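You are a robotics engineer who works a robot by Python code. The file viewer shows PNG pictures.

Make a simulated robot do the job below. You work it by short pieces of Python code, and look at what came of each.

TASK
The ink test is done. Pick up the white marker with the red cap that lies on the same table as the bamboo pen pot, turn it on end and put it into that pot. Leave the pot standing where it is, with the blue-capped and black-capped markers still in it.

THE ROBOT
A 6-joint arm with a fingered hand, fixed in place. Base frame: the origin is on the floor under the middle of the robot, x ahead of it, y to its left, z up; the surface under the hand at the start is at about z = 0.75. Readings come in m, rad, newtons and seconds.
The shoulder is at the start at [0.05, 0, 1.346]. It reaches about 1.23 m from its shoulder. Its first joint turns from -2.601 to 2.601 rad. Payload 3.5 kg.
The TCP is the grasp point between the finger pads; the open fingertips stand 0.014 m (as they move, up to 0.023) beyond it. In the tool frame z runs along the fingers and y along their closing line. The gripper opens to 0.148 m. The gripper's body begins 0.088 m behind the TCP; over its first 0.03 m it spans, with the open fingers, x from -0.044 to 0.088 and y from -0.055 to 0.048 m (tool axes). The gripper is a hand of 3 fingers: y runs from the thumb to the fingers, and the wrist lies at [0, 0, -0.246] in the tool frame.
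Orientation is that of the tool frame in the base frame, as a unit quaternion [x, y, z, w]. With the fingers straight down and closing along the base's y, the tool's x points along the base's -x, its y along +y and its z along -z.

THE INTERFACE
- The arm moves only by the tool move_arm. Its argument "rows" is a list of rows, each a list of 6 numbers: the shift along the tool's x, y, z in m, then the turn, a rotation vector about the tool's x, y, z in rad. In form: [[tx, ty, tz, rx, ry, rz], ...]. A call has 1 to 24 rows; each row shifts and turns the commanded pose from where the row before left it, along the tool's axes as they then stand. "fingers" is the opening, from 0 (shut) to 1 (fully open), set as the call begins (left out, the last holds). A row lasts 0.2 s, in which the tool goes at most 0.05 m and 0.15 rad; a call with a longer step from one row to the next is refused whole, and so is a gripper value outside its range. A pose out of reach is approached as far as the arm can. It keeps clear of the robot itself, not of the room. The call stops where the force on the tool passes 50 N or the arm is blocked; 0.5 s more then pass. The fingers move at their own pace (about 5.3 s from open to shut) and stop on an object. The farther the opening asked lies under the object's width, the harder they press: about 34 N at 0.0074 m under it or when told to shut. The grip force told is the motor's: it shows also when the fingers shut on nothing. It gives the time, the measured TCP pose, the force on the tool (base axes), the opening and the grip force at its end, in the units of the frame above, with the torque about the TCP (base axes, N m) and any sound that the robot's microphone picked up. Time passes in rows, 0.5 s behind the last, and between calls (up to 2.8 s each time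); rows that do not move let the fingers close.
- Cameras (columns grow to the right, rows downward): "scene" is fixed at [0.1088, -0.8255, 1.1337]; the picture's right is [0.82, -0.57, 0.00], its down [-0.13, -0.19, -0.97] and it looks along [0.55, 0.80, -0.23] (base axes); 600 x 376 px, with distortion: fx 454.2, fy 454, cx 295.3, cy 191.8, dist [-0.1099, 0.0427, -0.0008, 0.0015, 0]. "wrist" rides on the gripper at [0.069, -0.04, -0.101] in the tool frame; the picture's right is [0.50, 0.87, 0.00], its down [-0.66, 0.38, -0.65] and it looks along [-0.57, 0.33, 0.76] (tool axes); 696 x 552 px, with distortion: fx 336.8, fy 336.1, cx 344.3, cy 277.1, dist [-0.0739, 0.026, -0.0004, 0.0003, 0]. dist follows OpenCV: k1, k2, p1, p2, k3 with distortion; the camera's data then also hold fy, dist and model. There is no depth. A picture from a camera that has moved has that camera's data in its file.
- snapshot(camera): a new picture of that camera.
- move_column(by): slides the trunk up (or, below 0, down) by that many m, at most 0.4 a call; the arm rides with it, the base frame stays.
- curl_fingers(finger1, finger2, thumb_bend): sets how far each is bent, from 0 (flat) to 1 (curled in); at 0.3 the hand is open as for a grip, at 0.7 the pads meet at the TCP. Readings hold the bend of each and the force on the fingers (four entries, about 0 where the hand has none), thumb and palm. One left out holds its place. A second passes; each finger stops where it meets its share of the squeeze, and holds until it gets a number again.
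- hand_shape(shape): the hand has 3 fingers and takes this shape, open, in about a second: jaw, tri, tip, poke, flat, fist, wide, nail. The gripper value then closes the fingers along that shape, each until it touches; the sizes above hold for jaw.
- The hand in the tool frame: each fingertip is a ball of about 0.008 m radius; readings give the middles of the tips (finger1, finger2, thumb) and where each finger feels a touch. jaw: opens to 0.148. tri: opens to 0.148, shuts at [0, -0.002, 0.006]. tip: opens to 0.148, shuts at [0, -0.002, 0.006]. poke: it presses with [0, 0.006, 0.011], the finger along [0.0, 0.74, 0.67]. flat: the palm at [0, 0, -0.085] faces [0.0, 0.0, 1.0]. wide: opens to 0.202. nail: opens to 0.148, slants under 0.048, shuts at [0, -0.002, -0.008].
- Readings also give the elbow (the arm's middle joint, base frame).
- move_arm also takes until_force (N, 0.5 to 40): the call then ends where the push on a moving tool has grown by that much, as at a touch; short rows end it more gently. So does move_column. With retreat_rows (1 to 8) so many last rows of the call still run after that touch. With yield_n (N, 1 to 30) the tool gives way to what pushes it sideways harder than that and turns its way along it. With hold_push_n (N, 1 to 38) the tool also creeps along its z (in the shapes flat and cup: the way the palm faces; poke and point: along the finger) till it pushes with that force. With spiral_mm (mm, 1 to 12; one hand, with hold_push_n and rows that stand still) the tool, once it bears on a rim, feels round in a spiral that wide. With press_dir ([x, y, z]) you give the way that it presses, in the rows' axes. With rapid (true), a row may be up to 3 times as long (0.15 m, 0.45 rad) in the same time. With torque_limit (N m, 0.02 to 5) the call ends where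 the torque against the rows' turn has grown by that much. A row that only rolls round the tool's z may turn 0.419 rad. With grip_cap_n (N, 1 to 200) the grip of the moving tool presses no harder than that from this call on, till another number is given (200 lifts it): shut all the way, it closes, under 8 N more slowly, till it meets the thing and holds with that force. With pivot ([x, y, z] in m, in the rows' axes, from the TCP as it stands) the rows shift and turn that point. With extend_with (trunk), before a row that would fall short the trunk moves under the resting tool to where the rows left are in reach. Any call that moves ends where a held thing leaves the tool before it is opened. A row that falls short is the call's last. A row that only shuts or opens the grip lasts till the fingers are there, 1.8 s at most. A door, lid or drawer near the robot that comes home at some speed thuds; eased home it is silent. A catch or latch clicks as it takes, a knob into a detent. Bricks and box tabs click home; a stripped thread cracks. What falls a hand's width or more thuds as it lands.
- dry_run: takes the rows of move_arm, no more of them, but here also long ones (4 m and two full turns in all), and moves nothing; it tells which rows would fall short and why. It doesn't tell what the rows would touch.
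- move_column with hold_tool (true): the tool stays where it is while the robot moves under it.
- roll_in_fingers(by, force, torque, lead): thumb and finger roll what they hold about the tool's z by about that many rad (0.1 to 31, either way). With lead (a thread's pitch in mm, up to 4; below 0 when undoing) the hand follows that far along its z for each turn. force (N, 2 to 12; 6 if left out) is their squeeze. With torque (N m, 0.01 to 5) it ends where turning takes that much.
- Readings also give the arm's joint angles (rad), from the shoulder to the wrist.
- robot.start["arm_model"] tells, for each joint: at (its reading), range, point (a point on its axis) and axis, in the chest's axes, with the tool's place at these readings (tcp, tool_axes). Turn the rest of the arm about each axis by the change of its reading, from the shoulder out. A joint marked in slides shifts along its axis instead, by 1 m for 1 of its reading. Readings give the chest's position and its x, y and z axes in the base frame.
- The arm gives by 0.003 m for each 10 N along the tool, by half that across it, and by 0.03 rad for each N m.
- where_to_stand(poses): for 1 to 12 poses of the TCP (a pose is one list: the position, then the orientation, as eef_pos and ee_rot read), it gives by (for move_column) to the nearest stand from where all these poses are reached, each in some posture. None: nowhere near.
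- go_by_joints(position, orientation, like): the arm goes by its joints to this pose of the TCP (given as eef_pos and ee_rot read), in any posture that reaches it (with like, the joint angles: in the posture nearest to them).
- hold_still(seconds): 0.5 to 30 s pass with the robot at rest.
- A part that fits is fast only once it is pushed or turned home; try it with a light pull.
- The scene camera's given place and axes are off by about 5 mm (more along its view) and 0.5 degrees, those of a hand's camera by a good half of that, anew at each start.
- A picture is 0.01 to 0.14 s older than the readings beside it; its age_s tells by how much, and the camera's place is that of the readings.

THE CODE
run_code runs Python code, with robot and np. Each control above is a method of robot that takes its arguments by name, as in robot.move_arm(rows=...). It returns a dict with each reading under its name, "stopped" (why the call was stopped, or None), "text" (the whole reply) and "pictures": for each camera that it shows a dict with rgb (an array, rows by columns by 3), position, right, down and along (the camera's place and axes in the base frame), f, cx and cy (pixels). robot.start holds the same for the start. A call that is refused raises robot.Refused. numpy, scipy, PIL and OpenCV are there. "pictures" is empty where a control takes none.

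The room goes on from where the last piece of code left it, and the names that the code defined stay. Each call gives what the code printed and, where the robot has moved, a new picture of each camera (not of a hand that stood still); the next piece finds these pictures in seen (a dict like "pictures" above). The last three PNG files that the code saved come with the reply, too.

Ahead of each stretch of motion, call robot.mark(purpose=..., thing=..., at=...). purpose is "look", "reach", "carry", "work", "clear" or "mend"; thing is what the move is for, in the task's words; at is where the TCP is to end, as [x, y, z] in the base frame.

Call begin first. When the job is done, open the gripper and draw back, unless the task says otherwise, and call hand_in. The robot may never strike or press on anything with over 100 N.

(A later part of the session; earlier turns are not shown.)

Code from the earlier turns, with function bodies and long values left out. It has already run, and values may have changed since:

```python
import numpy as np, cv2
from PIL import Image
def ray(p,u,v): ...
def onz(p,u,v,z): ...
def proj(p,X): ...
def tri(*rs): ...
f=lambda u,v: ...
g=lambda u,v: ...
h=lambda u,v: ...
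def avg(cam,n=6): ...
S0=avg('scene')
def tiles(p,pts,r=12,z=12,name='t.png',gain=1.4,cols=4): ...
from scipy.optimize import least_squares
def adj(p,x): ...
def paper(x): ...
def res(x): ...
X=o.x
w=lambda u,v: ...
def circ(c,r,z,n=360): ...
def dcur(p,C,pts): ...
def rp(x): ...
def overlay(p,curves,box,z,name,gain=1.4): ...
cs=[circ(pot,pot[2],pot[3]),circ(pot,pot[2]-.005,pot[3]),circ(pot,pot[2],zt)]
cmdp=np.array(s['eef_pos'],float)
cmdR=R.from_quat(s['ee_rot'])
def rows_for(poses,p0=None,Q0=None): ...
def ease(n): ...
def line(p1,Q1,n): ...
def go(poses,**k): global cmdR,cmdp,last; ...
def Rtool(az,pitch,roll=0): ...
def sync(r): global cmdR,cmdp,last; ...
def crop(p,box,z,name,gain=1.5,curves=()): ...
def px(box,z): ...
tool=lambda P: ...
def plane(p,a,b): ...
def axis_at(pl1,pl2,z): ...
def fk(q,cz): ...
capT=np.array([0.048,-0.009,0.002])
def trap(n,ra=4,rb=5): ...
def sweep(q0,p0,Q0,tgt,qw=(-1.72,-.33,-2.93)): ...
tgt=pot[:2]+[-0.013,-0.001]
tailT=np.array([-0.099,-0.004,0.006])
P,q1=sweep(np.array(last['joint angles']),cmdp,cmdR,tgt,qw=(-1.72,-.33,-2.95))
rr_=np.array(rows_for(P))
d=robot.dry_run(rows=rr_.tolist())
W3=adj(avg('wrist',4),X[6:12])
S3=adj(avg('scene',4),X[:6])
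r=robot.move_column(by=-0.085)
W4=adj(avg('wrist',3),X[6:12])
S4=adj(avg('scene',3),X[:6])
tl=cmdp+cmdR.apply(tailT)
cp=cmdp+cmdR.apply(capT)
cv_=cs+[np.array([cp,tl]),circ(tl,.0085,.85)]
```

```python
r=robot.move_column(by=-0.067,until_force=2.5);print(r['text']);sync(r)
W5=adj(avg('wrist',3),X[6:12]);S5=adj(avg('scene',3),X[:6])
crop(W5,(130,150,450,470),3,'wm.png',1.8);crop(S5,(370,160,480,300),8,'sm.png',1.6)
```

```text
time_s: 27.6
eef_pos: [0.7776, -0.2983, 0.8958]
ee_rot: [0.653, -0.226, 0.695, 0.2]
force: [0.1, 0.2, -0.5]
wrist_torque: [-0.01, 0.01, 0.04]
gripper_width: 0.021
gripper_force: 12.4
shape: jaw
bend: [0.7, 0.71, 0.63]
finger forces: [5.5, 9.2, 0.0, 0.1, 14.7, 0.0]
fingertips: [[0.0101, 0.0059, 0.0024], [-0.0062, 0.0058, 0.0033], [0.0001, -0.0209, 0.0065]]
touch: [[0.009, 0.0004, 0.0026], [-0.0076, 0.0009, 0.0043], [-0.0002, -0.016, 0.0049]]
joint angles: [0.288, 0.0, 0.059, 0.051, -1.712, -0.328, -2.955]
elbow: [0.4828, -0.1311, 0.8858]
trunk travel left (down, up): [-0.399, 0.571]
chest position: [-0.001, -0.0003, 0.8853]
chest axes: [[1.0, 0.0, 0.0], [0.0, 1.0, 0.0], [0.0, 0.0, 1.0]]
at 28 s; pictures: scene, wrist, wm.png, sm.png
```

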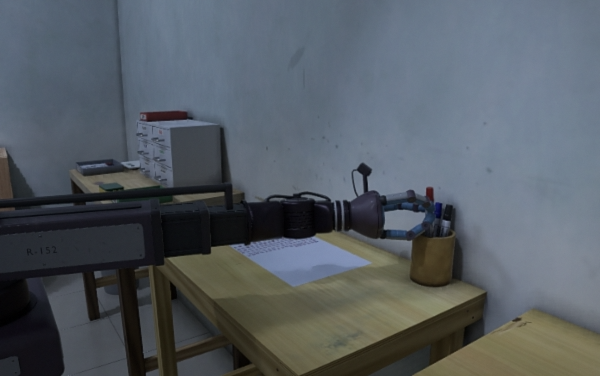

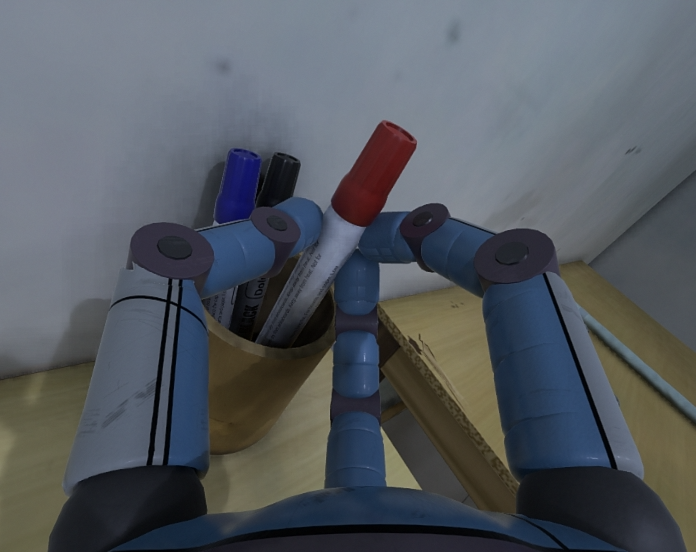

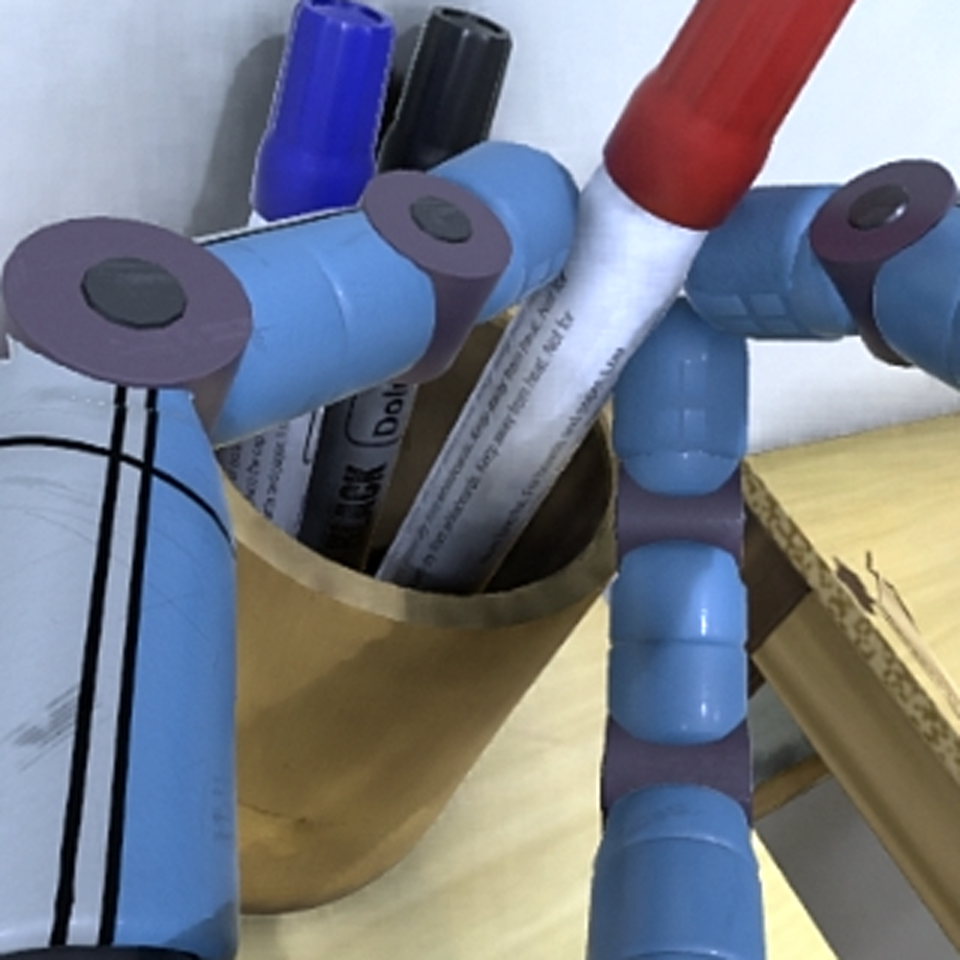

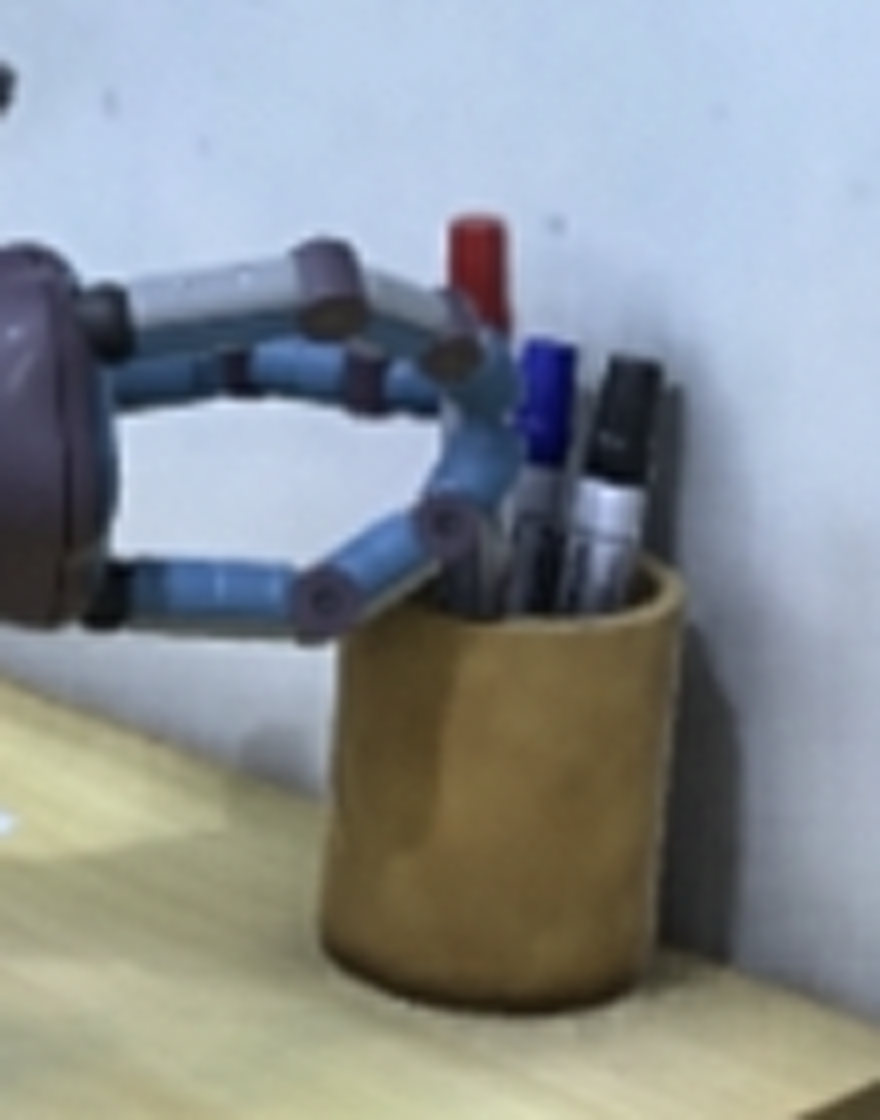

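```python
robot.mark(purpose='clear',thing='white marker with the red cap',at=[float(v) for v in cmdp])
r=robot.move_arm(rows=[[0]*6],fingers=0.32);print(r['text']);sync(r)
W6=adj(avg('wrist',3),X[6:12]);S6=adj(avg('scene',3),X[:6])
crop(W6,(130,150,450,470),3,'wm.png',1.8);crop(S6,(370,160,480,300),8,'sm.png',1.6)
```

```text
time_s: 28.9
eef_pos: [0.7776, -0.2983, 0.8958]
ee_rot: [0.653, -0.227, 0.695, 0.201]
force: [0.3, -0.3, 0.3]
mean force: [-0.02, -0.04, -0.12]
wrist_torque: [-0.05, -0.01, 0.0]
gripper_width: 0.0475
gripper_force: 0.0
shape: jaw
bend: [0.58, 0.58, 0.57]
finger forces: [0.1, 0.1, 0.1, 0.0, 0.1, 0.0]
fingertips: [[0.027, 0.0146, 0.0053], [-0.0267, 0.0163, 0.0064], [0.0, -0.033, 0.0061]]
joint angles: [0.288, 0.0, 0.059, 0.051, -1.712, -0.328, -2.955]
elbow: [0.4828, -0.1311, 0.8858]
joints allow a turn about the tool's z of: [5.934, 0.0]
trunk travel left (down, up): [-0.399, 0.571]
chest position: [-0.001, -0.0003, 0.8853]
chest axes: [[1.0, 0.0, 0.0], [0.0, 1.0, 0.0], [0.0, 0.0, 1.0]]
at 29 s; pictures: scene, wrist, wm.png, sm.png
```

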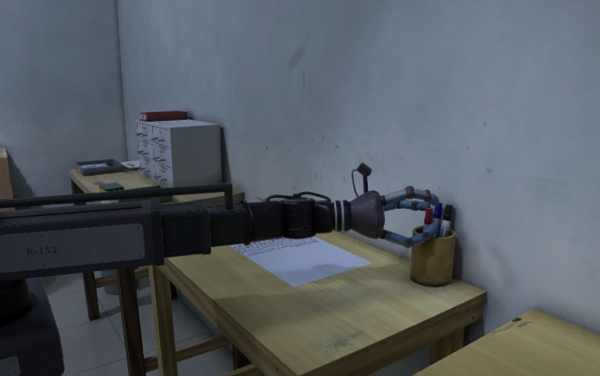

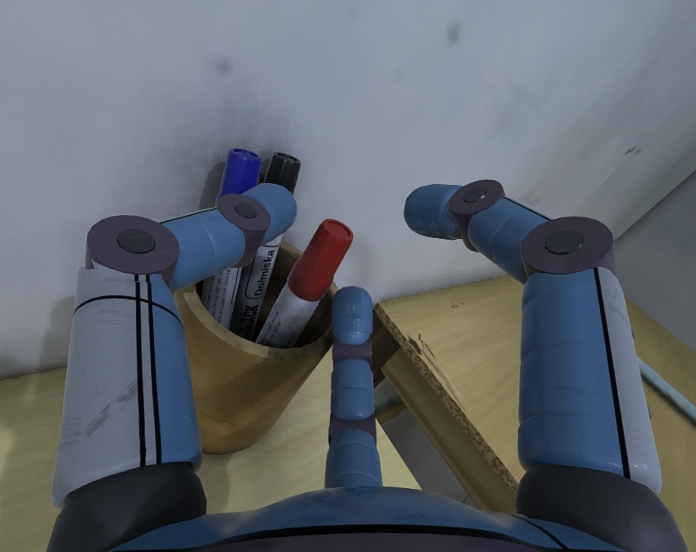

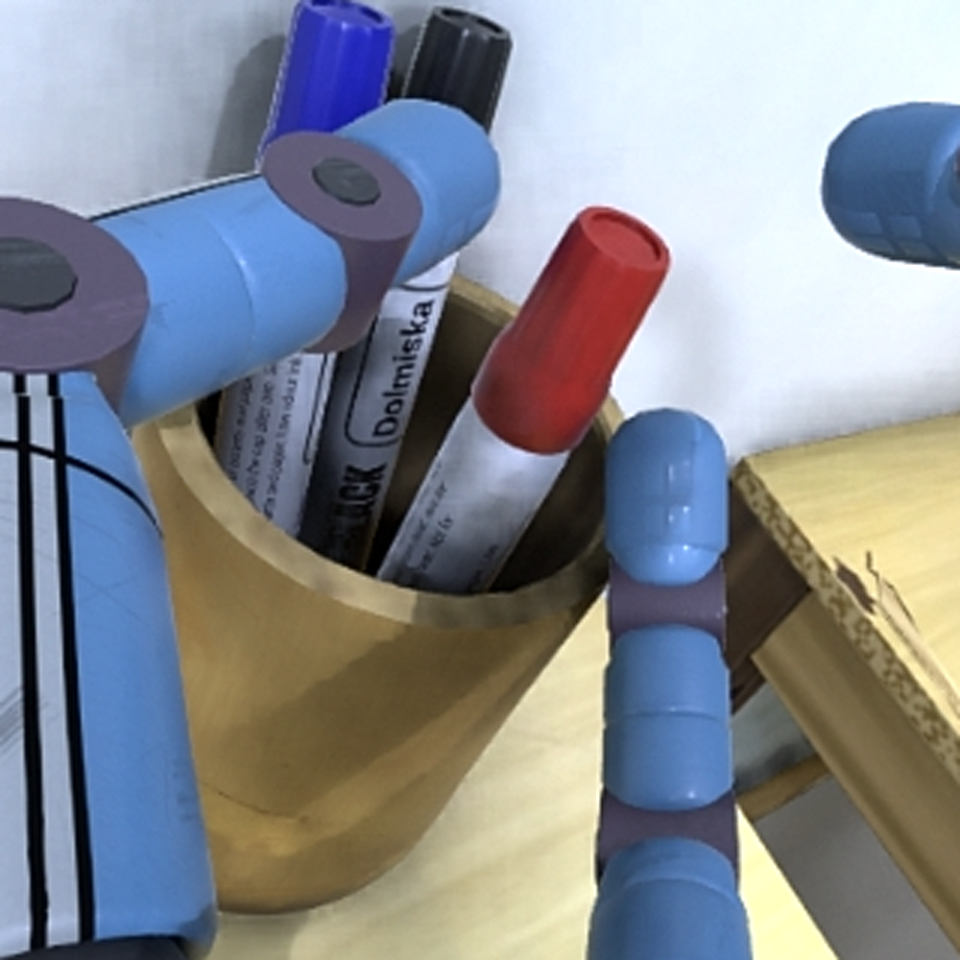

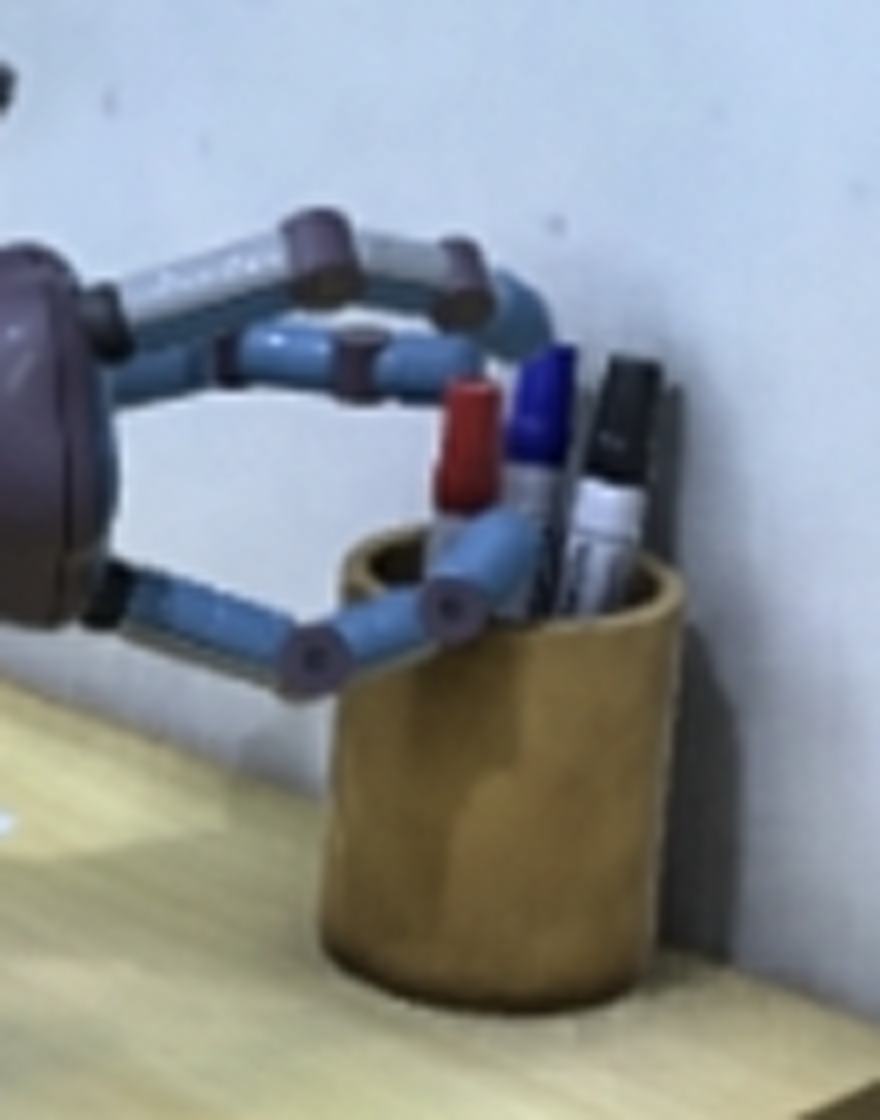

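```python
q0=np.array(last['joint angles']);pf,Qf=fk(q0,0);off=cmdp-pf
zf=cmdR.apply([0,0,1])[:2];zf/=np.linalg.norm(zf);yr=np.array([zf[1],-zf[0]])
P=[]
for t in trap(9,2,4):
    want=cmdp[:2]-zf*.10*t+yr*.003*min(1,t*8)
    mk=lambda x:np.array([x[0],0,x[1],q0[3],q0[4],q0[5],q0[6]+.03*t])
    q=mk(least_squares(lambda x:(fk(mk(x),0)[0]+off)[:2]-want,q0[[0,2]]).x)
    p,Q=fk(q,0);P.append((p+off,Q*Qf.inv()*cmdR))
print(q,P[-1][0])
d=robot.dry_run(rows=rows_for(P));print(d['text'])
if 'every row is in reach' in d['text']:
    robot.mark(purpose='clear',thing='white marker with the red cap',at=[float(v) for v in P[-1][0]+[0,0,.1]])
    r=go(P,fingers=1.0)
    if not r['stopped'] and np.linalg.norm(np.array(r['eef_pos'])-P[-1][0])<.01:
        r=robot.move_column(by=0.10);print(r['text']);sync(r)
W7=adj(avg('wrist',3),X[6:12]);S7=adj(avg('scene',3),X[:6])
both=np.hstack([S0['rgb'][190:300,390:480],S7['rgb'][190:300,390:480]])
Image.fromarray(cv2.resize(np.clip(both*1.6,0,255).astype(np.uint8),None,fx=7,fy=7,interpolation=cv2.INTER_CUBIC)).save('cmp.png')
```

```text
[ 0.2452  0.     -0.0394  0.051  -1.712  -0.328  -2.925 ] [ 0.6943 -0.243   0.8958]
every row is in reach
fingertips at the last pose, as now bent (base frame): [[0.689, -0.26, 0.921], [0.693, -0.258, 0.867], [0.717, -0.219, 0.898]]
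time_s: 31.2
eef_pos: [0.6946, -0.2424, 0.8956]
ee_rot: [0.653, -0.222, 0.702, 0.177]
force: [-0.1, 0.0, 0.1]
wrist_torque: [0.02, 0.0, -0.02]
gripper_width: 0.1475
gripper_force: 0.1
shape: jaw
bend: [0.3, 0.29, 0.3]
finger forces: [0.0, 0.0, 0.0, 0.0, 0.0, 0.1]
fingertips: [[0.071, 0.041, 0.0049], [-0.0717, 0.0413, 0.0059], [-0.0004, -0.0819, 0.0061]]
joint angles: [0.244, 0.0, 0.01, 0.002, -1.719, -0.333, -2.922]
elbow: [0.3919, -0.0885, 0.8845]
joints allow a turn about the tool's z of: [5.934, 0.0]
trunk travel left (down, up): [-0.399, 0.571]
chest position: [0.0007, -0.0003, 0.8839]
chest axes: [[1.0, 0.0, 0.0001], [0.0, 1.0, 0.0], [-0.0001, 0.0, 1.0]]
time_s: 32.9
eef_pos: [0.6941, -0.2423, 0.995]
ee_rot: [0.654, -0.221, 0.702, 0.176]
force: [0.3, -0.2, -0.3]
wrist_torque: [0.05, -0.02, 0.0]
gripper_width: 0.1475
gripper_force: 0.0
shape: jaw
bend: [0.3, 0.29, 0.3]
finger forces: [0.0, 0.0, 0.0, 0.1, 0.1, 0.0]
fingertips: [[0.071, 0.041, 0.0049], [-0.0717, 0.0413, 0.0059], [-0.0004, -0.0819, 0.0061]]
joint angles: [0.244, 0.0, 0.009, 0.002, -1.717, -0.333, -2.922]
elbow: [0.3905, -0.0854, 0.984]
trunk travel left (down, up): [-0.499, 0.471]
chest position: [0.0012, 0.0003, 0.9823]
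chest axes: [[1.0, 0.0, 0.0], [0.0, 1.0, 0.0], [0.0, 0.0, 1.0]]
at 33 s; pictures: scene, wrist, cmp.png
```

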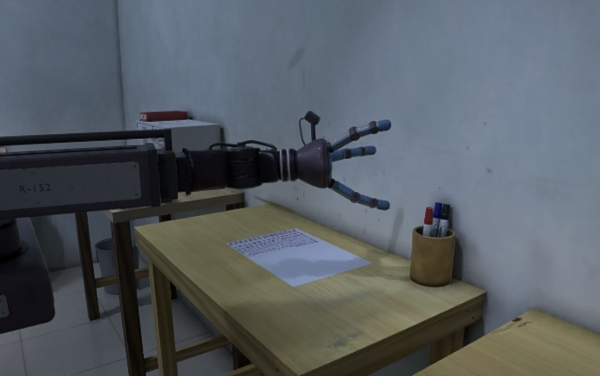

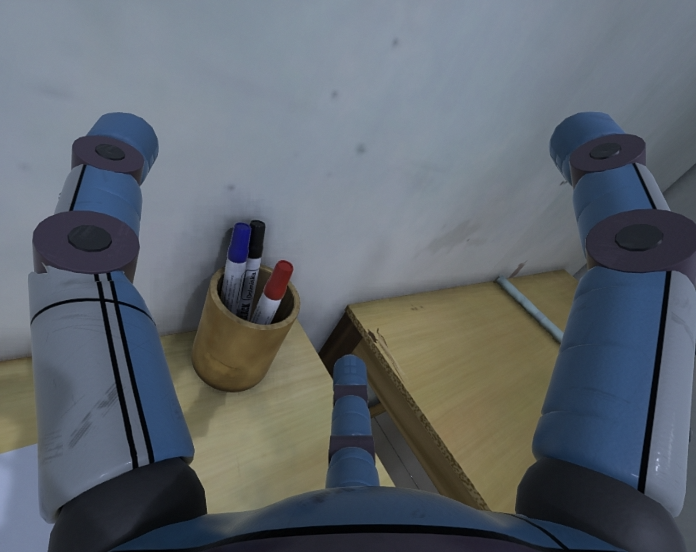

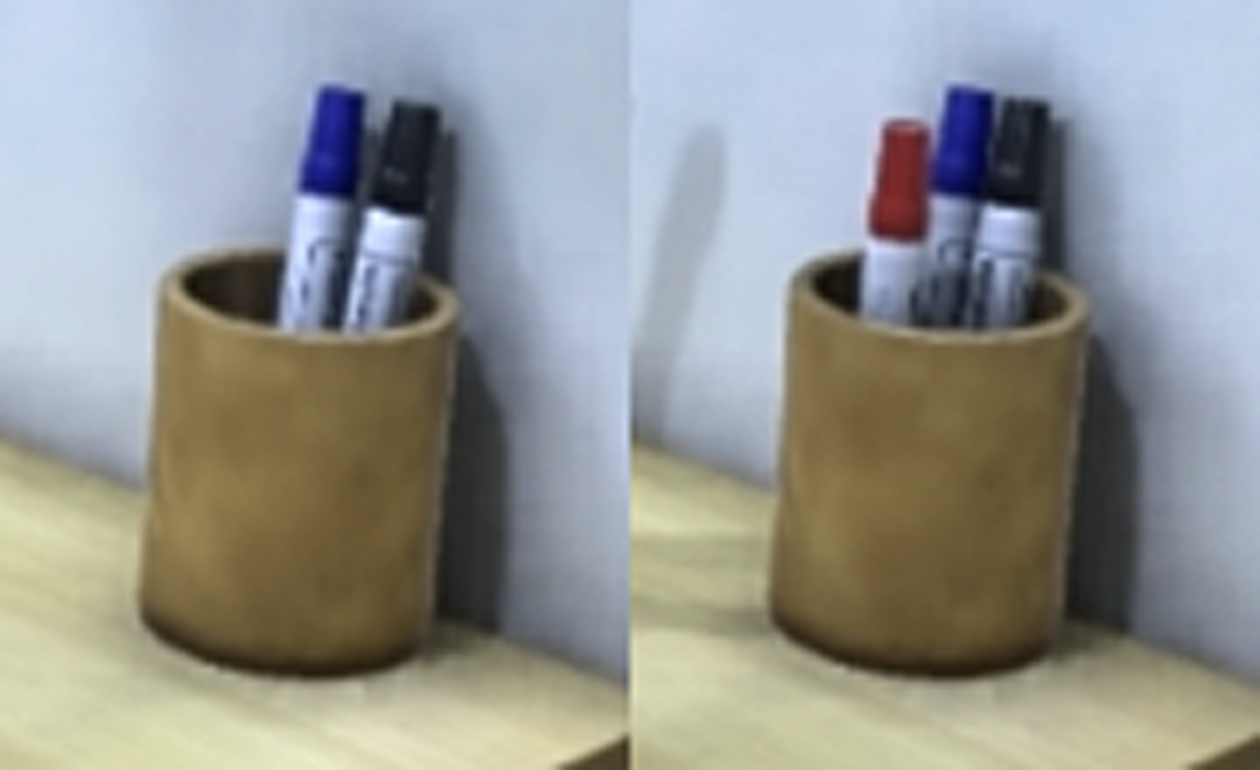

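Request:
hand_in()

```text
Handed in.
```

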